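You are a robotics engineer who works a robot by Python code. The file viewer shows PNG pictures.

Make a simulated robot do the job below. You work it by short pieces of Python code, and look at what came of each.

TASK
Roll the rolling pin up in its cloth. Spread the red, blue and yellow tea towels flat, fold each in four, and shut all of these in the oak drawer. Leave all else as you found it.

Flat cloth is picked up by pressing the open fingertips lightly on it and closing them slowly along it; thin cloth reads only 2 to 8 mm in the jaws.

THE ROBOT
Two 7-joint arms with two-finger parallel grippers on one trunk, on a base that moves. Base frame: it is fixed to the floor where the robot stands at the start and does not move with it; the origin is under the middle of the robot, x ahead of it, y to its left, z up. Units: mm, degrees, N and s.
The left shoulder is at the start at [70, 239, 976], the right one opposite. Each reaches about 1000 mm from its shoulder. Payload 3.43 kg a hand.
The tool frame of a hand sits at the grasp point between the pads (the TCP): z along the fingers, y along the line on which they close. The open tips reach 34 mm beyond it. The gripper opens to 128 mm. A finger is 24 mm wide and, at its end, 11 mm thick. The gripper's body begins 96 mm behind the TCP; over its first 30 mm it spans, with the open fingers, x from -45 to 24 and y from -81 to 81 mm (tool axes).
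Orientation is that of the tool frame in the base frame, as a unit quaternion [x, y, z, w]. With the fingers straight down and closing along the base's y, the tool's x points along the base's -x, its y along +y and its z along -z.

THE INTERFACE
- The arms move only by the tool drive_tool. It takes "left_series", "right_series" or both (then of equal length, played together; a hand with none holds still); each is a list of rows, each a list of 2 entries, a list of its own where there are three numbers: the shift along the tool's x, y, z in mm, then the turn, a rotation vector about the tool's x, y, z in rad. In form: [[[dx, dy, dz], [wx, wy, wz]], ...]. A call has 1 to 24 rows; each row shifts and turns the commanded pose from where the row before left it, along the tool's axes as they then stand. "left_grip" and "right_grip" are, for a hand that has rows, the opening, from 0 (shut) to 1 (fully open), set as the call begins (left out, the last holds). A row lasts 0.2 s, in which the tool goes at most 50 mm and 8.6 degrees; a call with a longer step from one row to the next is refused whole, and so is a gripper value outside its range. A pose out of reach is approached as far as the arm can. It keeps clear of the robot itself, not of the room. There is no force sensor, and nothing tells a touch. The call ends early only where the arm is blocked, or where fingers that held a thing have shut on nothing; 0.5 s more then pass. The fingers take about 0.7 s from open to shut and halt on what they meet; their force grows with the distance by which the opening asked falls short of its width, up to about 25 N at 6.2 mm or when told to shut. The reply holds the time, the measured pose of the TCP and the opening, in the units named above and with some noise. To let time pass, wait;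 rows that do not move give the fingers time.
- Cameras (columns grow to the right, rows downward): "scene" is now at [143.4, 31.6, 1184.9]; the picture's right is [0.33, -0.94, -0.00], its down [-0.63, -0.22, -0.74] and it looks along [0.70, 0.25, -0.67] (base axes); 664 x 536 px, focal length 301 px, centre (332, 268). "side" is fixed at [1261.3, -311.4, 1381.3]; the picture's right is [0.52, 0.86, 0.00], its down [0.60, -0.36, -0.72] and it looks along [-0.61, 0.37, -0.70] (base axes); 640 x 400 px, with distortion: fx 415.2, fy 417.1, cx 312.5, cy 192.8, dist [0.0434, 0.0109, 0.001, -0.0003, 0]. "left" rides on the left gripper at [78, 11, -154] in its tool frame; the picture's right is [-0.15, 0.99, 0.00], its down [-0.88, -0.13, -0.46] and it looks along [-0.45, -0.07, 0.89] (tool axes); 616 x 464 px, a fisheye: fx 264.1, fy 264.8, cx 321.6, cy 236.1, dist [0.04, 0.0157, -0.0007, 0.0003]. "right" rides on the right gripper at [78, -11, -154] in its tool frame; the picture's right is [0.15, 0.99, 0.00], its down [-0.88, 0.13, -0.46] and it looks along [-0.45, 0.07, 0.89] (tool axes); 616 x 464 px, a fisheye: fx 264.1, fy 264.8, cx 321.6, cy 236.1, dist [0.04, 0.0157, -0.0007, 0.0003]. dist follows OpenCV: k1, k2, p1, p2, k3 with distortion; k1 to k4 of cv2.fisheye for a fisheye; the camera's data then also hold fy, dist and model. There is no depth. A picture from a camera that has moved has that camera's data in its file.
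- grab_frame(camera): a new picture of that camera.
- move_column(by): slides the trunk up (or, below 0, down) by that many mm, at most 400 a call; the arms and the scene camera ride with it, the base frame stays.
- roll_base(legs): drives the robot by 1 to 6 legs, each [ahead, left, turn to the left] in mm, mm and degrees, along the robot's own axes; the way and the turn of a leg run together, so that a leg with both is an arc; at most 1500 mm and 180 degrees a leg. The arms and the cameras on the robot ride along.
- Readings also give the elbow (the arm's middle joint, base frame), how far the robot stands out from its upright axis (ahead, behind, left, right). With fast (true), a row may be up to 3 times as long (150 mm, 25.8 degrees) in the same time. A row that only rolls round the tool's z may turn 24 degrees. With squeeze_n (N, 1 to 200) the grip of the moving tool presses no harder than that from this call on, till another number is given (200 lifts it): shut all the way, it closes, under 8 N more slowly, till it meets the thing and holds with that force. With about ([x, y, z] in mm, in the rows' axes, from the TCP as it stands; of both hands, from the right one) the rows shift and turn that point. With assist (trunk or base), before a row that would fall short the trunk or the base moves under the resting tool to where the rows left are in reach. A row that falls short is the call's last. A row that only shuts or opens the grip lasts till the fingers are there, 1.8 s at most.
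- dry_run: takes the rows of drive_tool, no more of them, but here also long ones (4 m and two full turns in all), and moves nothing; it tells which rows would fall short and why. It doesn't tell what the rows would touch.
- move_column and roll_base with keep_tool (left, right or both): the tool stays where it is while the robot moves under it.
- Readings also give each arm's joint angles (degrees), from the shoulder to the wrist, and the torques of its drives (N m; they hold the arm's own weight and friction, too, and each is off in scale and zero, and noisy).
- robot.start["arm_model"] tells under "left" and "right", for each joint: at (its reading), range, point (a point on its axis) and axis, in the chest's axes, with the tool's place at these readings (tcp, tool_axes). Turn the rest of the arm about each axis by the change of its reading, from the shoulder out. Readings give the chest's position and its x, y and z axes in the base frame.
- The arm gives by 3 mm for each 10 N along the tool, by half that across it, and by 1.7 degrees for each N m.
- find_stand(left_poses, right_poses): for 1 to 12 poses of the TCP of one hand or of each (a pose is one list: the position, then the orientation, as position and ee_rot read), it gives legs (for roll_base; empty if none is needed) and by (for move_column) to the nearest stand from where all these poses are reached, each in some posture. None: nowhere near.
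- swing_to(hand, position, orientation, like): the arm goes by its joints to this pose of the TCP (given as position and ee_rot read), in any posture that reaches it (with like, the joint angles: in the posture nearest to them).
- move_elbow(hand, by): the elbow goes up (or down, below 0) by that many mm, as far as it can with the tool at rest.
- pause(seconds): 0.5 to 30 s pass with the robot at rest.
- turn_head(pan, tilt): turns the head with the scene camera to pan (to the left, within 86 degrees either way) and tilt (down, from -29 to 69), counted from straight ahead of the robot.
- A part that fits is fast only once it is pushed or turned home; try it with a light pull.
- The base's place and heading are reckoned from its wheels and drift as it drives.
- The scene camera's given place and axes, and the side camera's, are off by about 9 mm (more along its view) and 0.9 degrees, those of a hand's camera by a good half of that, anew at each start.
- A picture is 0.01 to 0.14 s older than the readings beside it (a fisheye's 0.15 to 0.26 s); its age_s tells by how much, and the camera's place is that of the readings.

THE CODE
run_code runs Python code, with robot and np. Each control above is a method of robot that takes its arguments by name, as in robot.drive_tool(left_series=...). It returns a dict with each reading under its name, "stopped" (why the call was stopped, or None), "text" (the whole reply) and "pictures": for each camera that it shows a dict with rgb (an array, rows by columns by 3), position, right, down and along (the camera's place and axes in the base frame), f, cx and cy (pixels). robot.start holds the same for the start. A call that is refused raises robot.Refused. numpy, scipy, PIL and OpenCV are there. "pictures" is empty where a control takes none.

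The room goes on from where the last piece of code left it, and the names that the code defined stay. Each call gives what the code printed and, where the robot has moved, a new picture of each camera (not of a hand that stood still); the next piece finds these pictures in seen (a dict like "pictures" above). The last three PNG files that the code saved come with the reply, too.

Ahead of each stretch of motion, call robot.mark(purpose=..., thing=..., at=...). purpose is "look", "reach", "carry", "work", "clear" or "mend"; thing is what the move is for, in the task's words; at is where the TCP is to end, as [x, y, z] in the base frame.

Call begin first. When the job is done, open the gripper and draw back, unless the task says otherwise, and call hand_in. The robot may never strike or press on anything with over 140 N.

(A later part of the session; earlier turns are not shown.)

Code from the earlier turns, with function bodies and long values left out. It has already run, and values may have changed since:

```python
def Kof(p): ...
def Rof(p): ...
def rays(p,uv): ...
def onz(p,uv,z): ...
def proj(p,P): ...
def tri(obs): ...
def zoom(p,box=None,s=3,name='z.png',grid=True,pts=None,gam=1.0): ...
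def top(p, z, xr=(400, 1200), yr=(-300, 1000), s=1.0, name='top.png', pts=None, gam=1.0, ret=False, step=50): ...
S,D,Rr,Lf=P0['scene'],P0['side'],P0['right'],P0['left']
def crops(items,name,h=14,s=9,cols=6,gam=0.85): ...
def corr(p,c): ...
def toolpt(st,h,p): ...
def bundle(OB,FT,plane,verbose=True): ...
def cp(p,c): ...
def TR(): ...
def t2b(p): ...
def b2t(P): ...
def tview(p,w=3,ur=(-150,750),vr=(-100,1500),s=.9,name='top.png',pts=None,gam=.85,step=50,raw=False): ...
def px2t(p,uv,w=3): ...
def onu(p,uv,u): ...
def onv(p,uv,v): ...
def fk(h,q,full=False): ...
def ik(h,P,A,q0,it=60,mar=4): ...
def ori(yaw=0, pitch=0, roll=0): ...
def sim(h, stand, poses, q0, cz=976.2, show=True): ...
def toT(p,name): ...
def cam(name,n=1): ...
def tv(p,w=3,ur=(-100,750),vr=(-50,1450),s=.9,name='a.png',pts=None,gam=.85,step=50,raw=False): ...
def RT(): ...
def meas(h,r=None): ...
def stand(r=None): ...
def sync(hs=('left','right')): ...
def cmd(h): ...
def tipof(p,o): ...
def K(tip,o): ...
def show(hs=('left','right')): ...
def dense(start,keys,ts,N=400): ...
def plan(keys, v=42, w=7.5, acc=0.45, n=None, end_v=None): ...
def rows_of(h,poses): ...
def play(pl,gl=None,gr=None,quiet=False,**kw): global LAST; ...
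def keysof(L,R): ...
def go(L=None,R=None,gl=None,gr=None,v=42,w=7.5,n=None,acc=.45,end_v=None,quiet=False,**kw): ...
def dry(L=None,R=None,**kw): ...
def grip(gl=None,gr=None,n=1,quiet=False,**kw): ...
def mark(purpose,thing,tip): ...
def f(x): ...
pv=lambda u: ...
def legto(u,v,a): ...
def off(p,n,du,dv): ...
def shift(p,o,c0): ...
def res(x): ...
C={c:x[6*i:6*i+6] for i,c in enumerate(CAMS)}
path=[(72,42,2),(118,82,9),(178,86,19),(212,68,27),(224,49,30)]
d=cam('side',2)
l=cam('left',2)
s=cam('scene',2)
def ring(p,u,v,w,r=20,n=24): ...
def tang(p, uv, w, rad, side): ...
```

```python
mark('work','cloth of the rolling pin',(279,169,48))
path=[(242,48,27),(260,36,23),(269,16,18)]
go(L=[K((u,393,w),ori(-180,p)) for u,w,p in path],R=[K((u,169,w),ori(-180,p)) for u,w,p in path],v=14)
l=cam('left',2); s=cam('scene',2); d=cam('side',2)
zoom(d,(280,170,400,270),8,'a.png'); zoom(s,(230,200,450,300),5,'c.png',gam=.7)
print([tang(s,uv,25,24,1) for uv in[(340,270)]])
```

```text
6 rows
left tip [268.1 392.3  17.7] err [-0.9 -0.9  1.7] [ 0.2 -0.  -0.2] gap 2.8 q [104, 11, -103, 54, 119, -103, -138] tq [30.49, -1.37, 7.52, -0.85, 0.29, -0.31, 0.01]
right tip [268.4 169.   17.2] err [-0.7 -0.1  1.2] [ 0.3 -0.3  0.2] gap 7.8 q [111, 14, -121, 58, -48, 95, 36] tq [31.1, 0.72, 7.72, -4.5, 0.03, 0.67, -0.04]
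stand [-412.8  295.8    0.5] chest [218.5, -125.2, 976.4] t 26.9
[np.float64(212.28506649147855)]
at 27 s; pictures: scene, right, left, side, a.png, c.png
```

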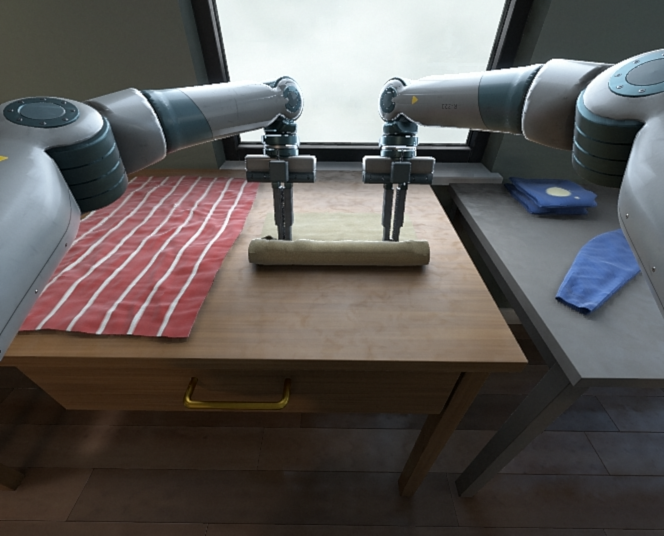

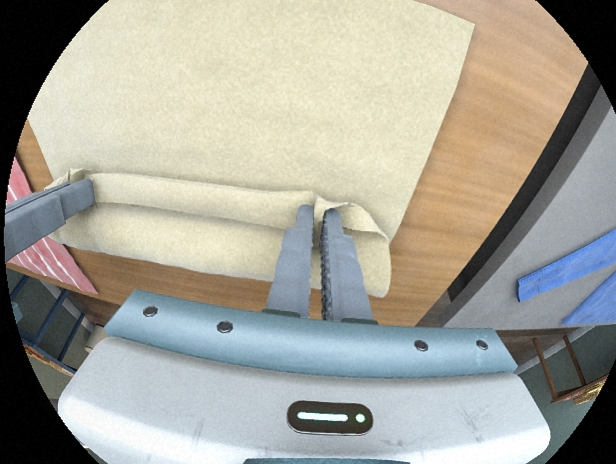

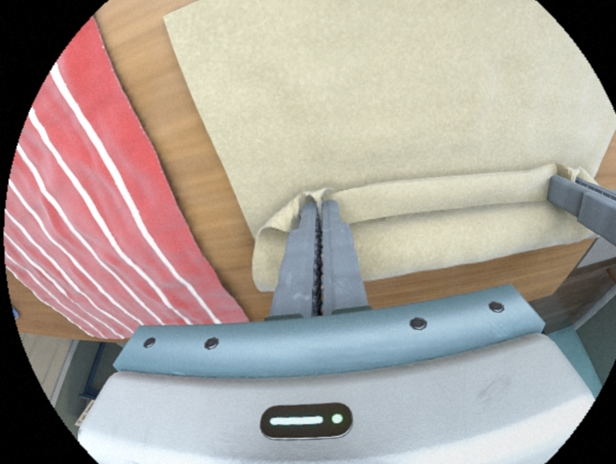

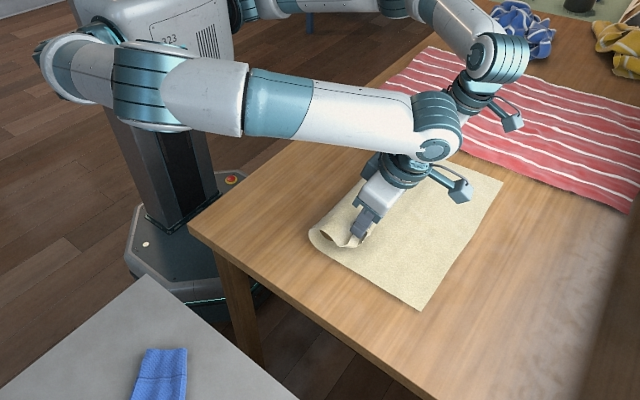

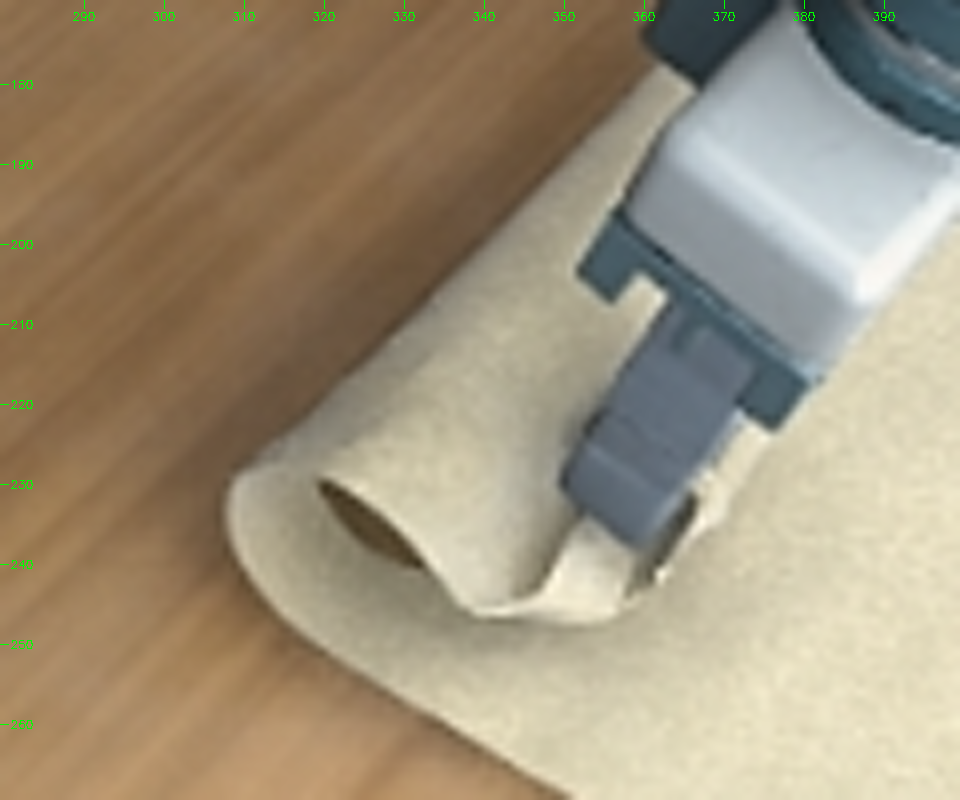

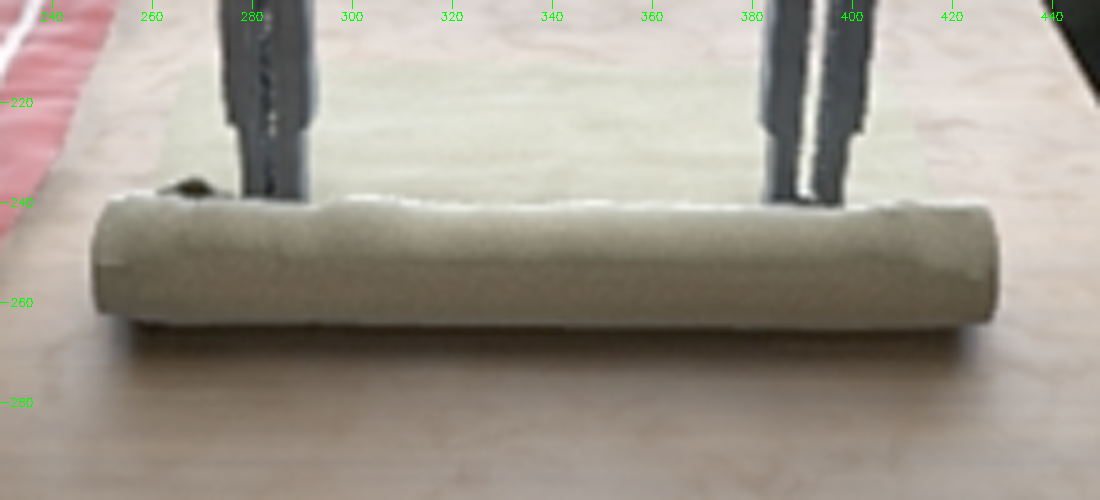

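```python
Lk=[K((278,393,55),ori(-180,12)),K((268,345,95),ori(-180,-25)),K((252,285,100),ori(-180,-68)),K((250,281,88),ori(-180,-75))]
Rk=[K((278,169,55),ori(-180,12)),K((235,90,100),ori(-180,3)),K((175,10,120),ori(-180,0)),K((170,5,120),ori(-180,0))]
dry(L=Lk,R=Rk)
dry(L=Lk+[K((250,281,64),ori(-180,-75)),K((400,281,44),ori(-180,-75)),K((540,281,44),ori(-180,-75))])
```

```text
14 rows; every row is in reach
22 rows; every row is in reach
at 27 s; pictures: scene, side
```

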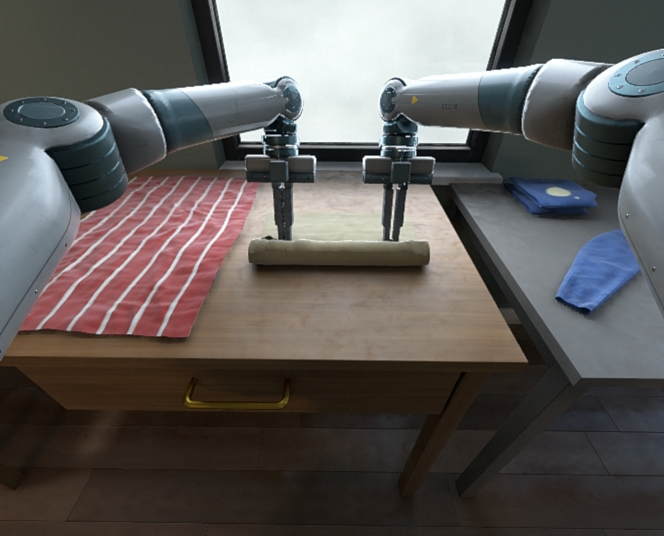

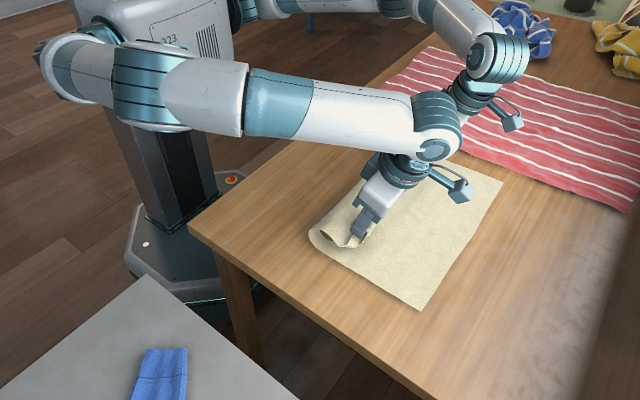

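```python
mark('clear','cloth of the rolling pin',(285,393,88))
grip(gl=50,gr=50,quiet=True,squeeze_n=200)
mark('reach','rolling pin in its cloth',(217,281,97))
go(L=Lk,R=Rk,gl=128)
l=cam('left',2); s=cam('scene',2); d=cam('side',2)
zoom(d,(280,130,460,280),6,'a.png'); zoom(s,(230,200,450,300),5,'c.png',gam=.7)
```

```text
14 rows
left tip [249.1 280.   88.7] err [-0.9 -1.   0.7] [ 0.1  0.1 -0. ] gap 128.0 q [117, 5, -120, 125, 33, -96, -49] tq [25.33, 1.94, 7.73, -0.94, -0.89, -0.73, 0.12]
right tip [168.7   4.8 120.5] err [-1.3 -0.2  0.5] [-0.1  0.   0.1] gap 50.1 q [136, 43, -125, 99, -59, 85, 45] tq [21.89, -7.74, 9.42, -3.7, -0.23, 0.26, 0.07]
stand [-412.8  295.8    0.5] chest [217.7, -126.7, 976.2] t 31.9
at 32 s; pictures: scene, right, left, side, a.png, c.png
```

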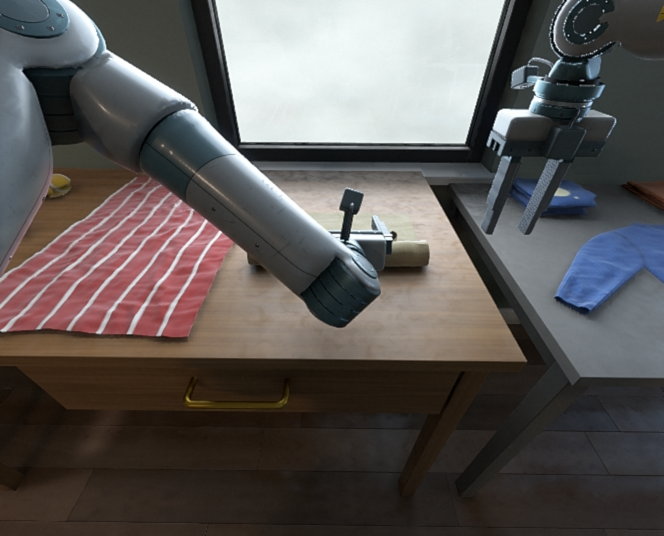

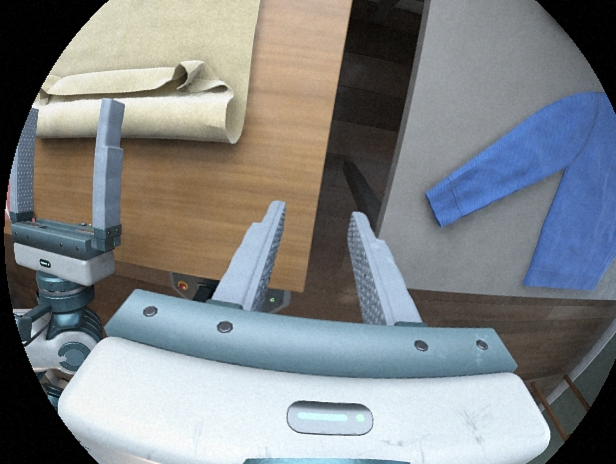

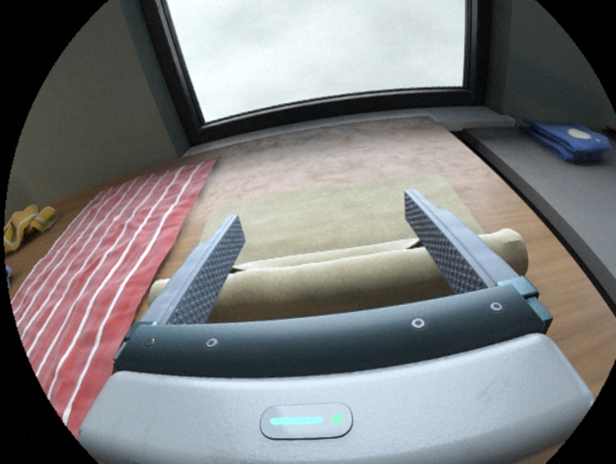

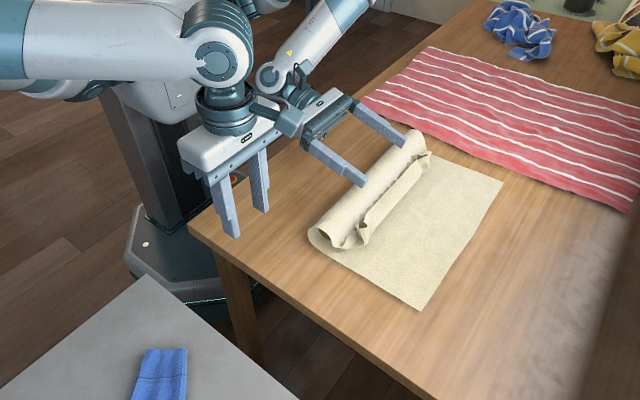

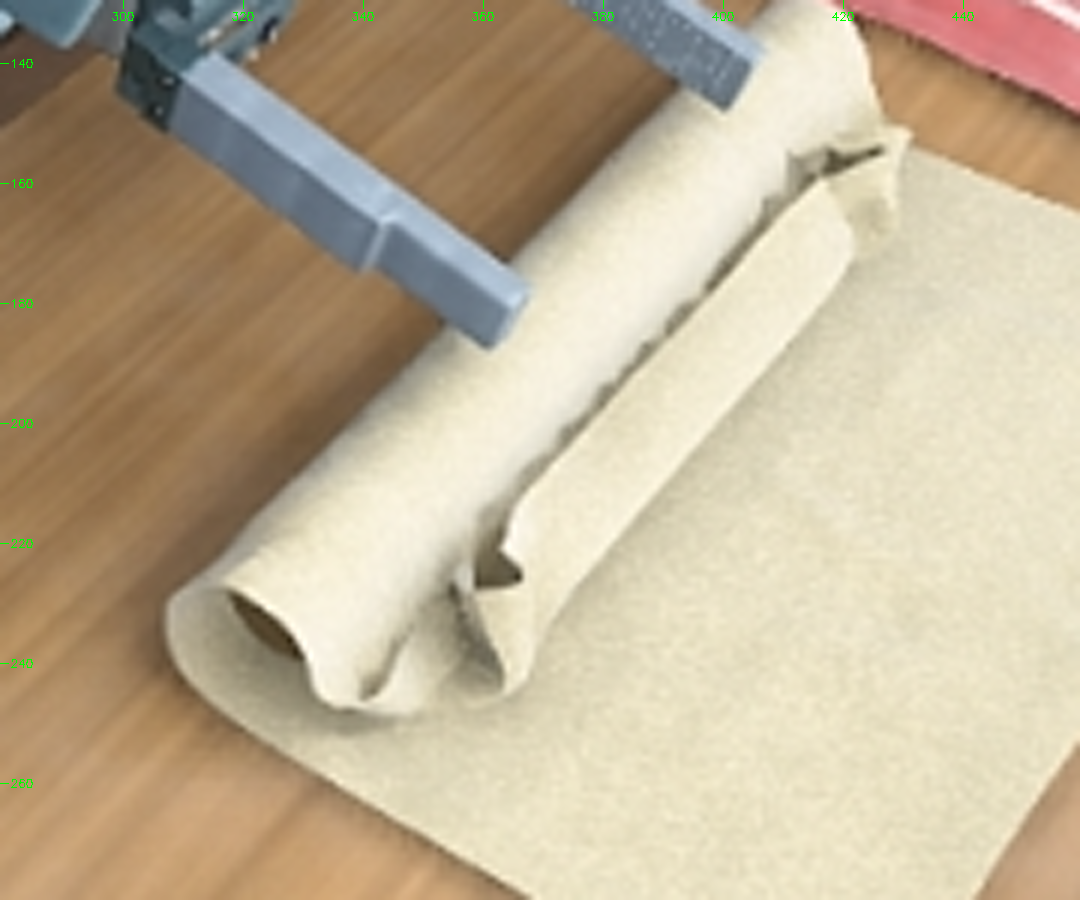

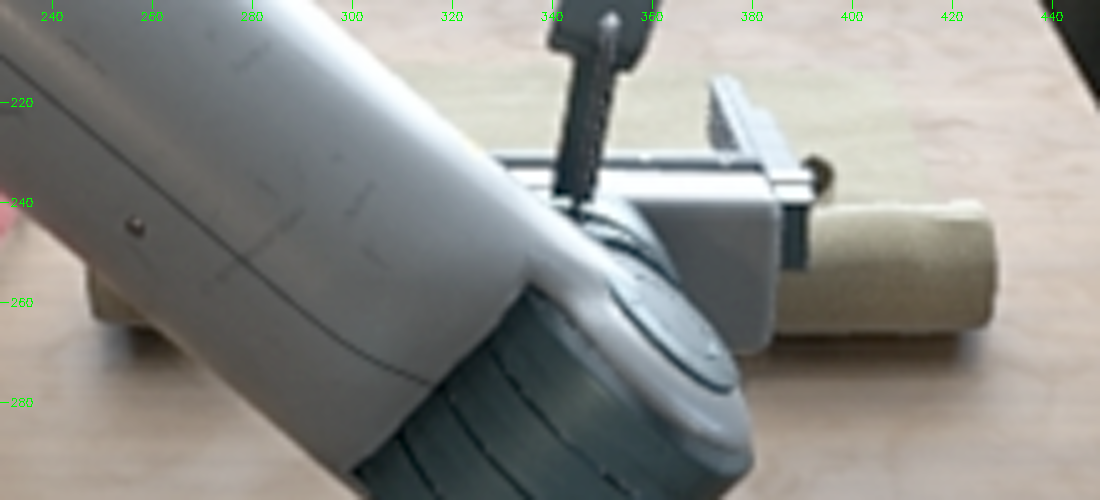

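```python
print(tang(s,(420,265.5),25,24.5,1))
mark('work','rolling pin in its cloth',(212,281,64))
OR=ori(-180,-75)
go(L=[K((246,281,55),OR)],v=12)
d=cam('side',2); zoom(d,(280,130,460,280),6,'a.png')
```

```text
229.33147923377834
5 rows
left tip [244.7 280.1  56.7] err [-1.3 -0.9  1.7] [0.  0.  0.1] gap 128.0 q [114, 3, -123, 125, 30, -98, -46] tq [22.46, 1.26, 7.16, 0.12, -0.4, -0.3, 0.02]
stand [-412.8  295.8    0.5] chest [217.5, -126.8, 975.6] t 33.4
at 33 s; pictures: scene, left, side, a.png
```

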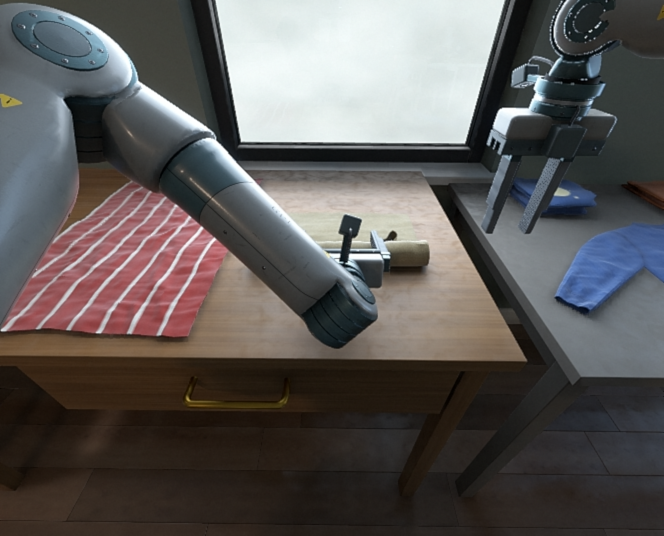

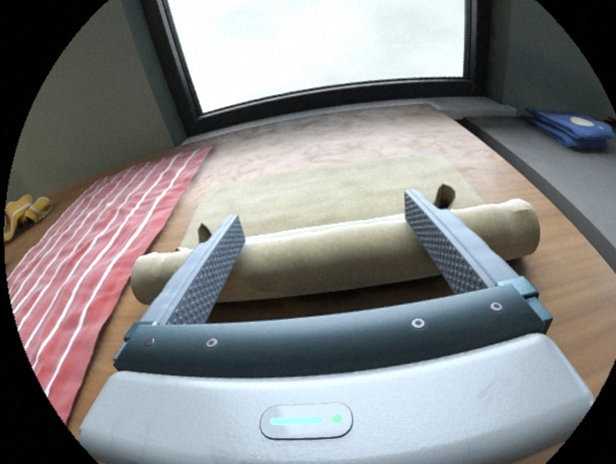

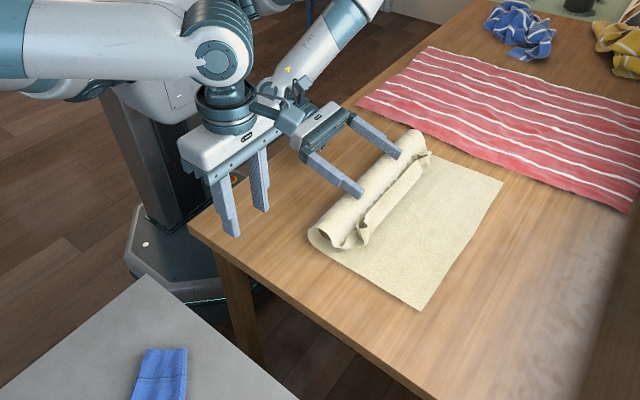

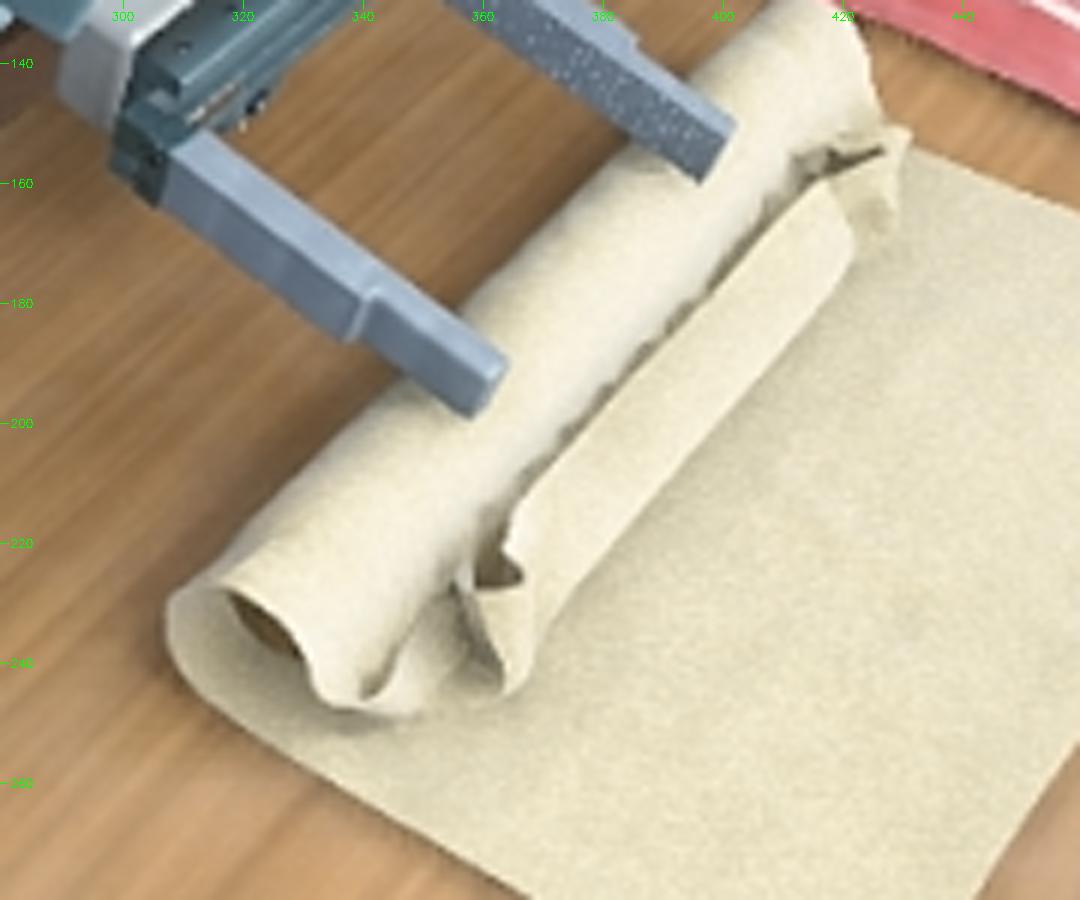

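```python
def stroke(t0,S,rise):
    ks=[]
    for s_,dz in zip(S,rise): ks.append(K((t0[0]+1.966*s_,t0[1]-.016*s_,t0[2]-.259*s_+dz),OR))
    return ks
mark('work','rolling pin in its cloth',(360,280,48))
go(L=stroke((246,281,55),[15,35,55,75],[-.5,2,3.5,3.5]),v=16)
d=cam('side',2); zoom(d,(280,130,520,320),5,'a.png')
```

```text
11 rows
left tip [392.6 279.2  41. ] err [-0.8 -0.6  2.1] [0.1 0.3 0.1] gap 128.0 q [110, 5, -127, 101, 25, -76, -55] tq [25.88, 0.08, 7.72, -1.25, -0.56, -0.18, -0.03]
stand [-412.8  295.8    0.5] chest [217.8, -126.7, 976.8] t 36.1
at 36 s; pictures: scene, left, side, a.png
```

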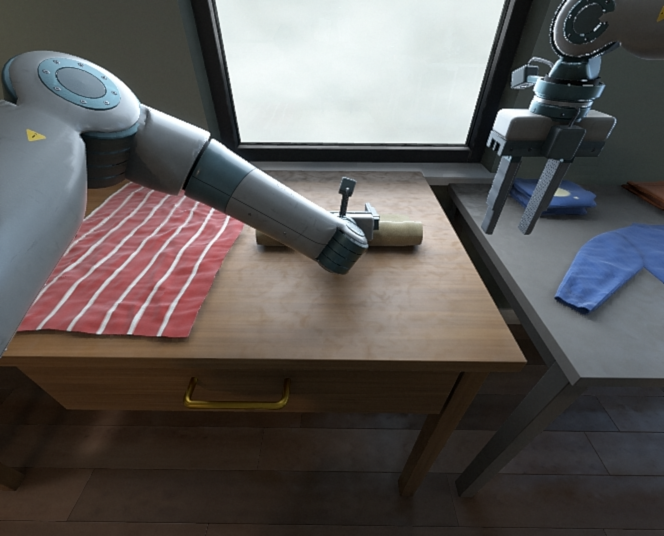

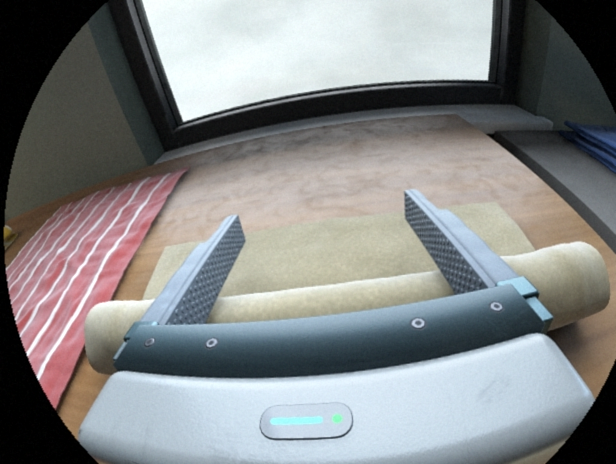

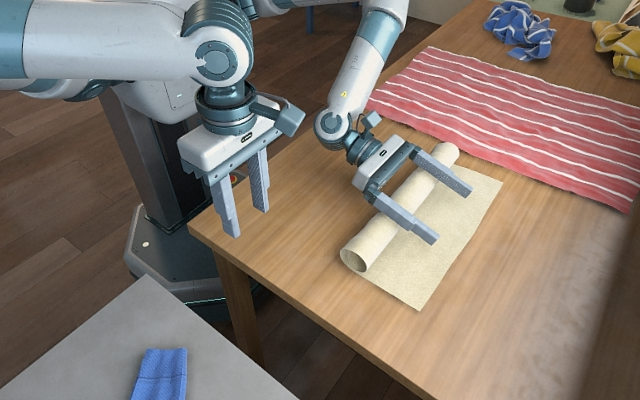

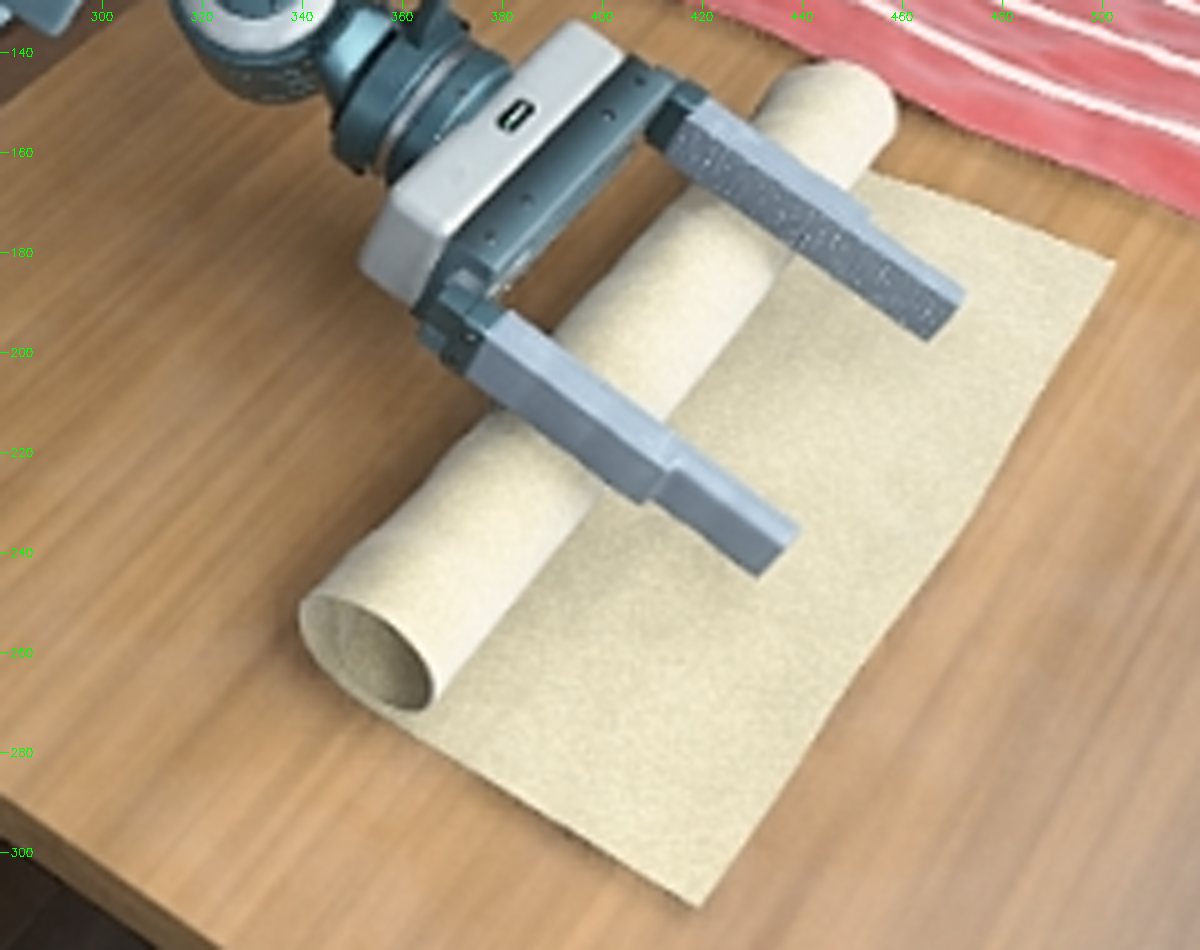

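```python
mark('work','rolling pin in its cloth',(428,279,51))
go(L=[K((390,280,53),OR),K((335,280,70),OR),K((324,280,57.5),OR)],v=26,quiet=True); show(('left',))
go(L=stroke((324,280,57.5),[15,35,55,70],[0,2,2.5,2.5]),v=16)
d=cam('side',2); zoom(d,(330,130,540,340),5,'a.png')
```

```text
left tip [322.5 279.2  59.3] err [-1.5 -0.9  1.8] [0.  0.  0.1] gap 128.0 q [114, 5, -125, 114, 28, -86, -52] tq [24.76, 0.43, 7.38, -1.39, -0.5, -0.63, 0.03]
stand [-412.8  295.8    0.5] chest [217.7, -126.8, 975.3] t 37.6
10 rows
left tip [460.4 278.1  44.5] err [-1.2 -0.8  3. ] [0.1 0.6 0.1] gap 128.0 q [106, 5, -124, 87, 25, -66, -63] tq [28.21, 0.75, 7.53, -2.97, -0.65, -0.32, 0.12]
stand [-412.8  295.8    0.5] chest [217.6, -126.8, 975.1] t 40.0
at 40 s; pictures: scene, left, side, a.png
```

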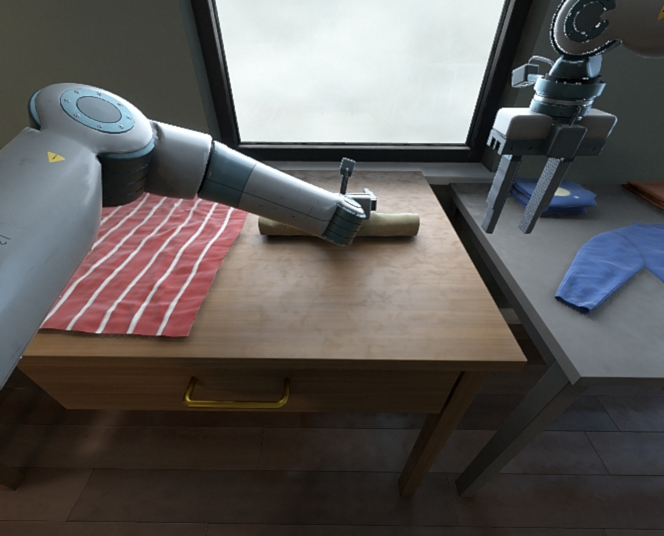

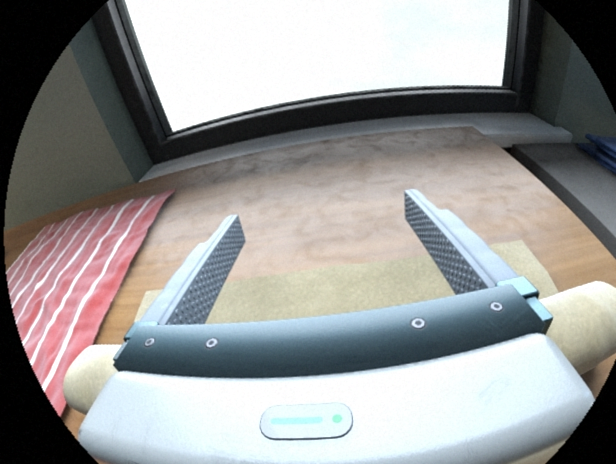

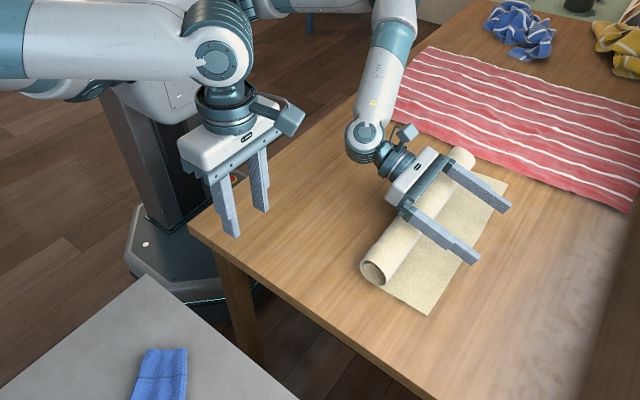

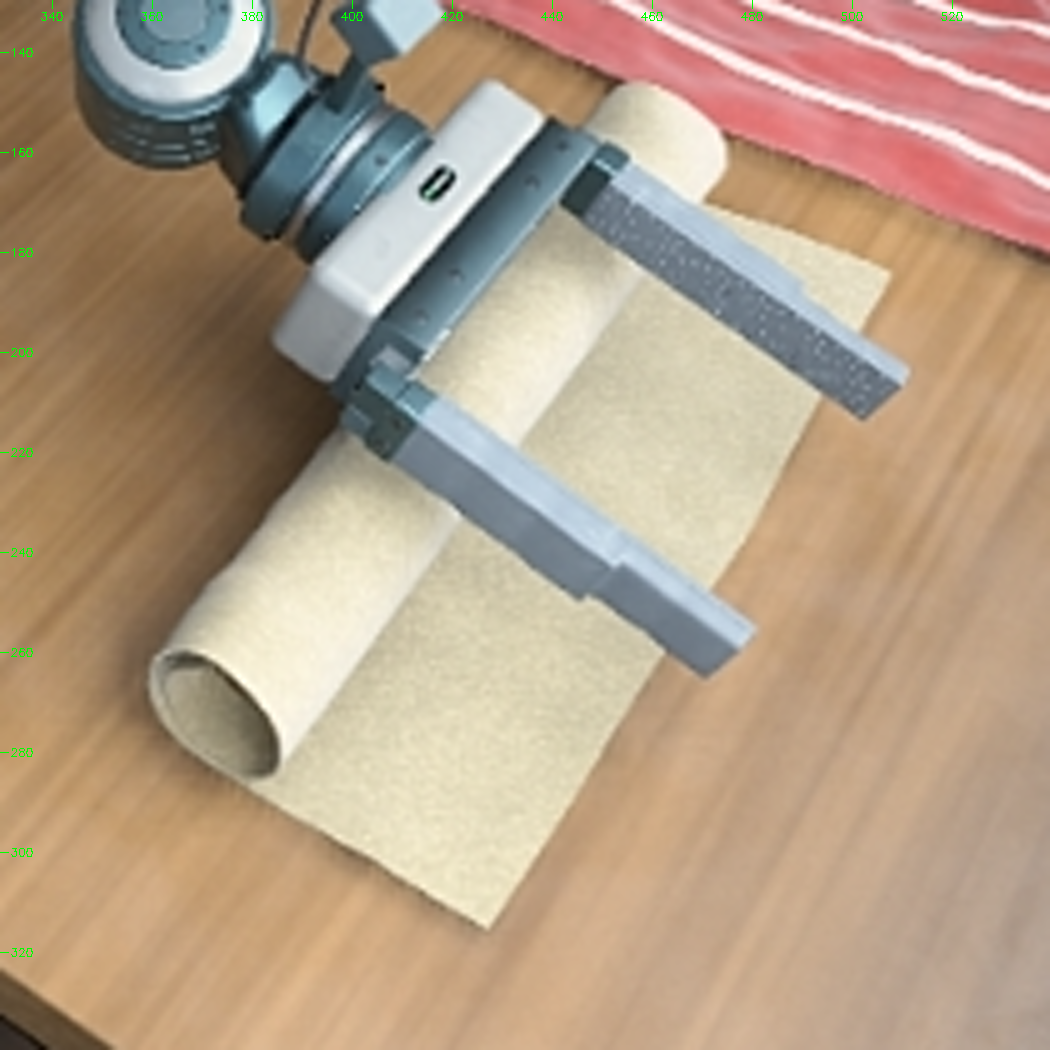

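```python
s=cam('scene',2); r_=cam('right',2)
print(onz(d,[(372.5,272.3),(427,315),(507.5,184)],27)[0],onz(d,[(427,315),(507.5,184)],3))
print(onv(dict(D,**{}) if False else corr(D,C['side']),[(372.5,272.3),(366,260),(380,285)],100))
zoom(s,(240,190,440,260),6,'b.png',gam=.7)
zoom(r_,(0,0,300,150),4,'c.png',pts=np.vstack([ring(r_,345,102,27,27),ring(r_,345,230,27,27)]))
print([ (tang(s,(400,235.7),27,27,1),tang(s,(400,213.7),27,27,-1)),(tang(s,(270,235),27,27,1),tang(s,(270,212.7),27,27,-1))])
```

```text
[338.6  99.3  27. ] [[437.8  99.6   3. ]
 [435.4 460.5   3. ]]
[[338.2 100.   30.3]
 [323.9 100.   50.8]
 [354.5 100.    9.9]]
[(np.float64(336.8820461122143), np.float64(328.0354398842809)), (np.float64(334.86473305054415), np.float64(327.46394707401976))]
at 40 s; pictures: b.png, c.png
```

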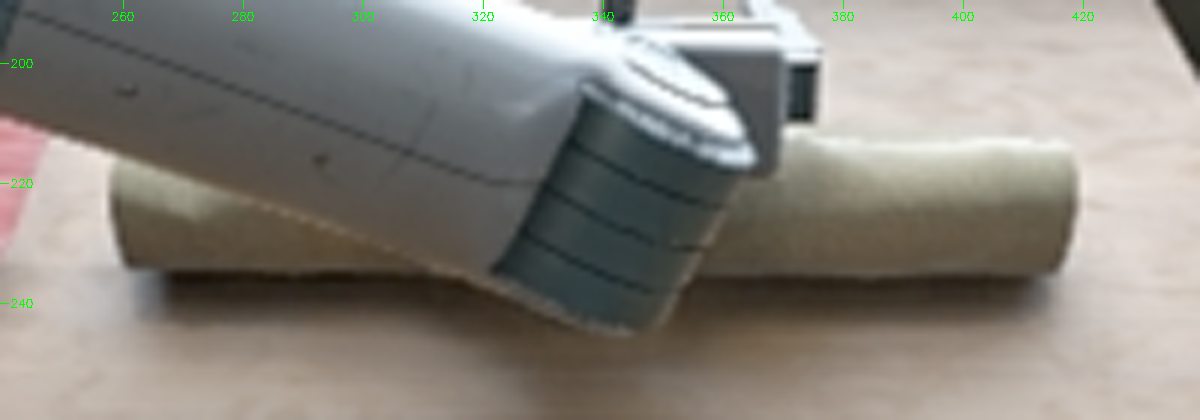

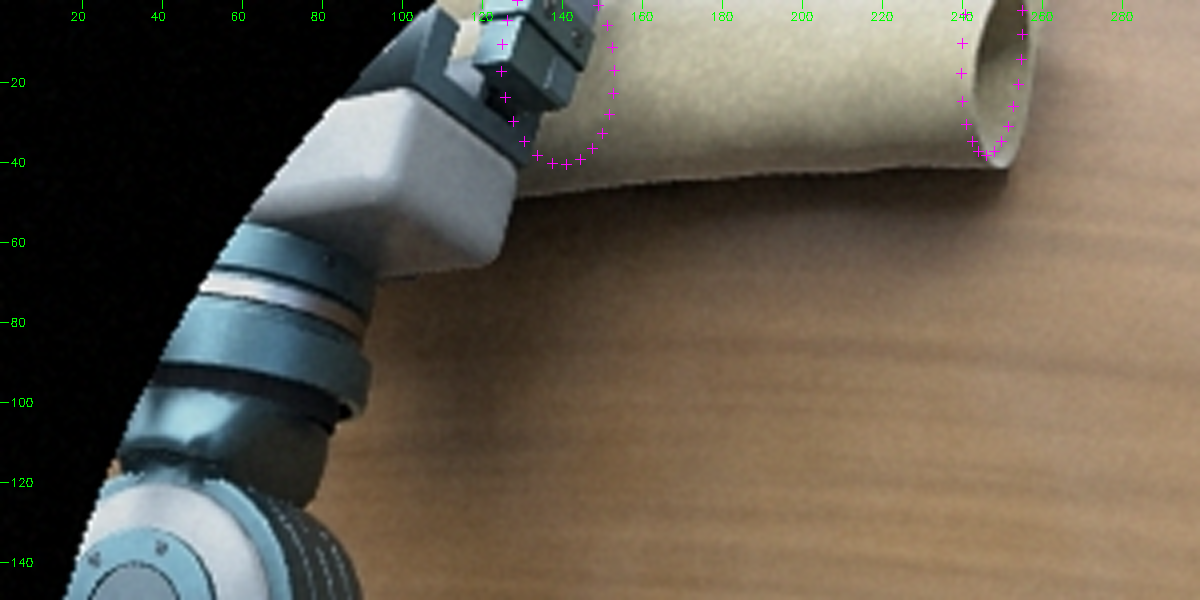

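```python
mark('work','rolling pin in its cloth',(324,279,67))
go(L=[K((445,279,58),OR),K((372,279,74),OR),K((357,279,58),OR)],v=26)
d=cam('side',2); zoom(d,(330,130,540,340),4,'a.png'); print(onz(d,[(372.5,272.3)],27))
```

```text
6 rows
left tip [355.9 278.5  59.5] err [-1.1 -0.6  1.5] [0.1 0.1 0.1] gap 128.0 q [111, 7, -123, 108, 26, -82, -57] tq [27.21, -0.07, 8.56, -1.41, -0.87, -0.68, 0.13]
stand [-412.8  295.8    0.5] chest [218.0, -126.6, 975.7] t 41.7
[[338.6  99.3  27. ]]
at 42 s; pictures: scene, left, side, a.png
```

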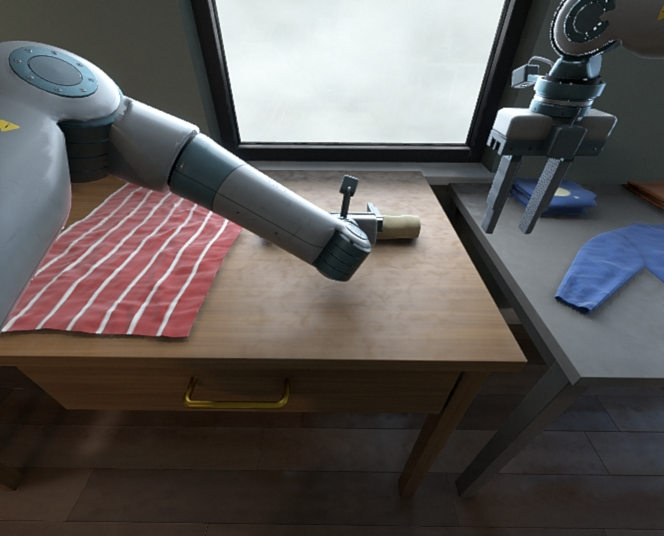

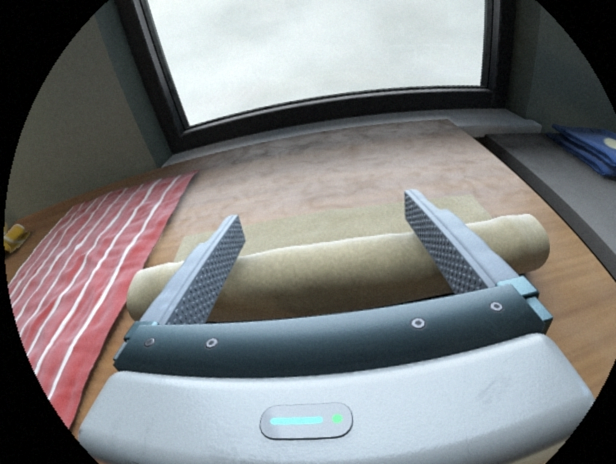

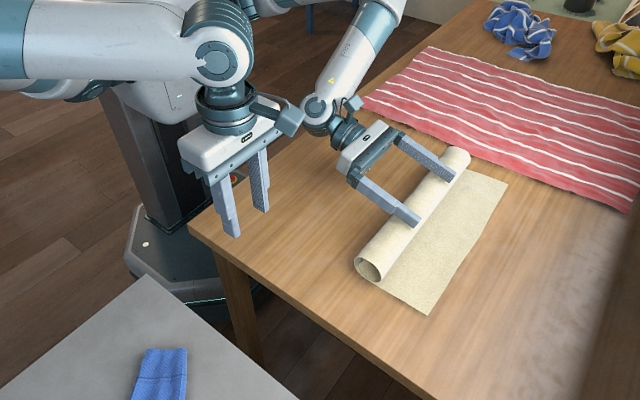

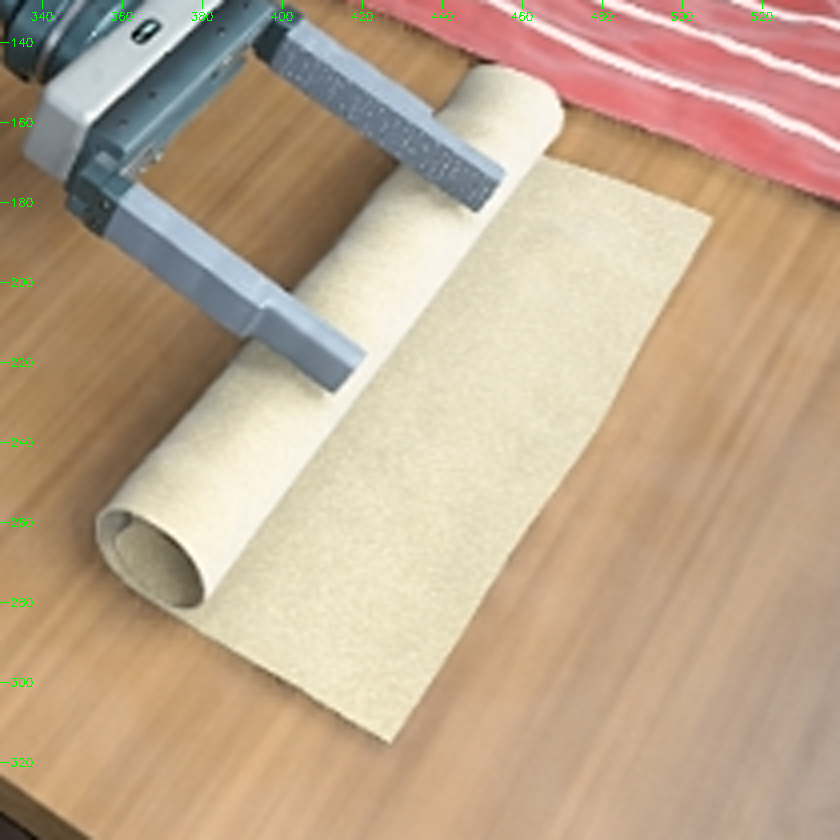

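```python
go(L=[K((353,279,54.3),OR)],v=5)
mark('work','rolling pin in its cloth',(438,278,48))
go(L=stroke((353,279,54.3),[15,35,60],[0,0,0]),v=16)
d=cam('side',2); zoom(d,(330,130,540,340),4,'a.png')
```

```text
3 rows
left tip [352.6 278.6  56.4] err [-0.4 -0.4  2. ] [-0.  -0.1  0.1] gap 128.0 q [110, 6, -123, 108, 26, -83, -56] tq [25.68, 0.38, 8.15, -0.81, -0.49, -0.37, -0.08]
stand [-412.8  295.8    0.5] chest [217.8, -126.7, 975.7] t 42.5
9 rows
left tip [469.8 278.   42.4] err [-1.1 -0.2  3.9] [0.1 0.4 0.2] gap 128.0 q [106, 4, -124, 85, 25, -65, -64] tq [25.21, 0.06, 6.6, -1.12, 0.03, 0.12, 0.05]
stand [-412.8  295.8    0.5] chest [217.7, -126.8, 976.2] t 44.8
at 45 s; pictures: scene, left, side, a.png
```

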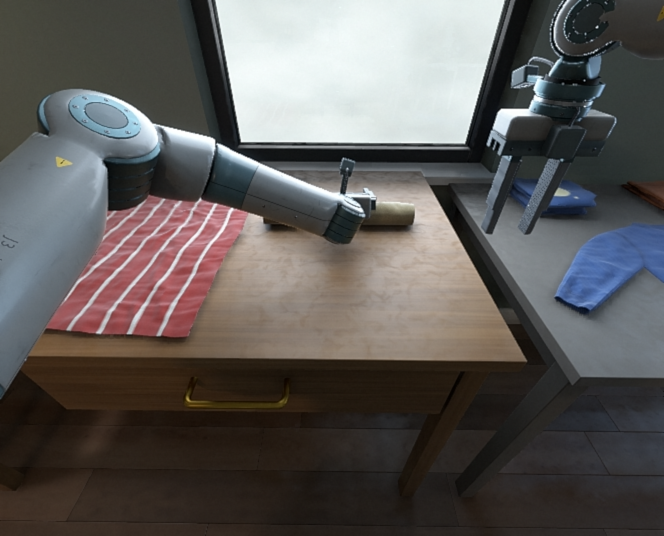

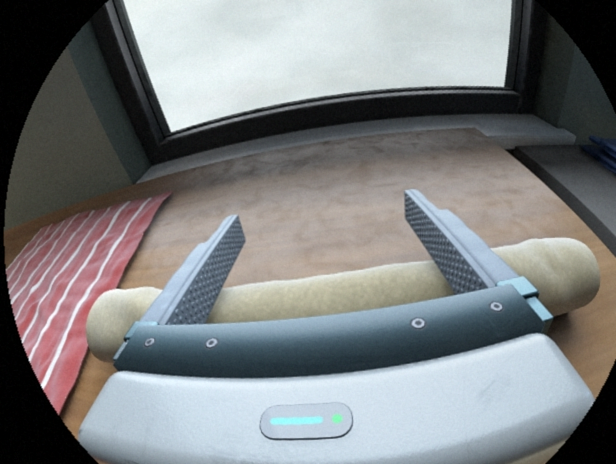

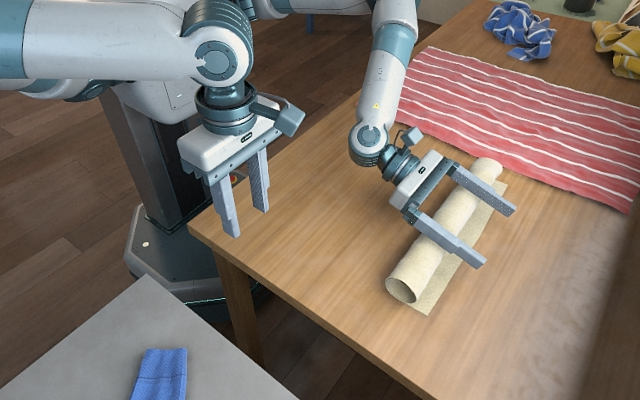

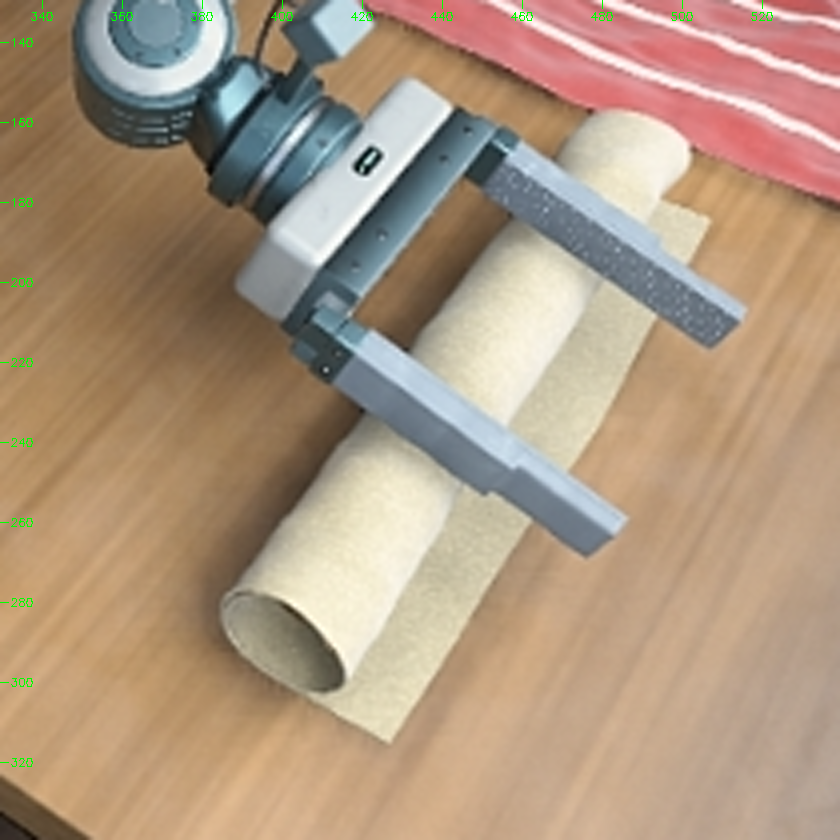

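```python
mark('work','rolling pin in its cloth',(373,278,66))
go(L=[K((466,278,56),OR),K((417,278,74),OR),K((406,278,56.5),OR)],v=26)
d=cam('side',2); zoom(d,(330,130,540,340),4,'a.png'); print(onz(d,[(400,290)],30))
```

```text
5 rows
left tip [404.7 277.4  58.4] err [-1.3 -0.7  1.9] [0.1 0.  0.1] gap 128.0 q [109, 6, -124, 99, 26, -75, -60] tq [27.08, 0.4, 7.96, -1.55, -0.54, -0.5, 0.09]
stand [-412.8  295.8    0.5] chest [217.8, -126.7, 976.1] t 46.3
[[389.4  95.6  30. ]]
at 46 s; pictures: scene, left, side, a.png
```

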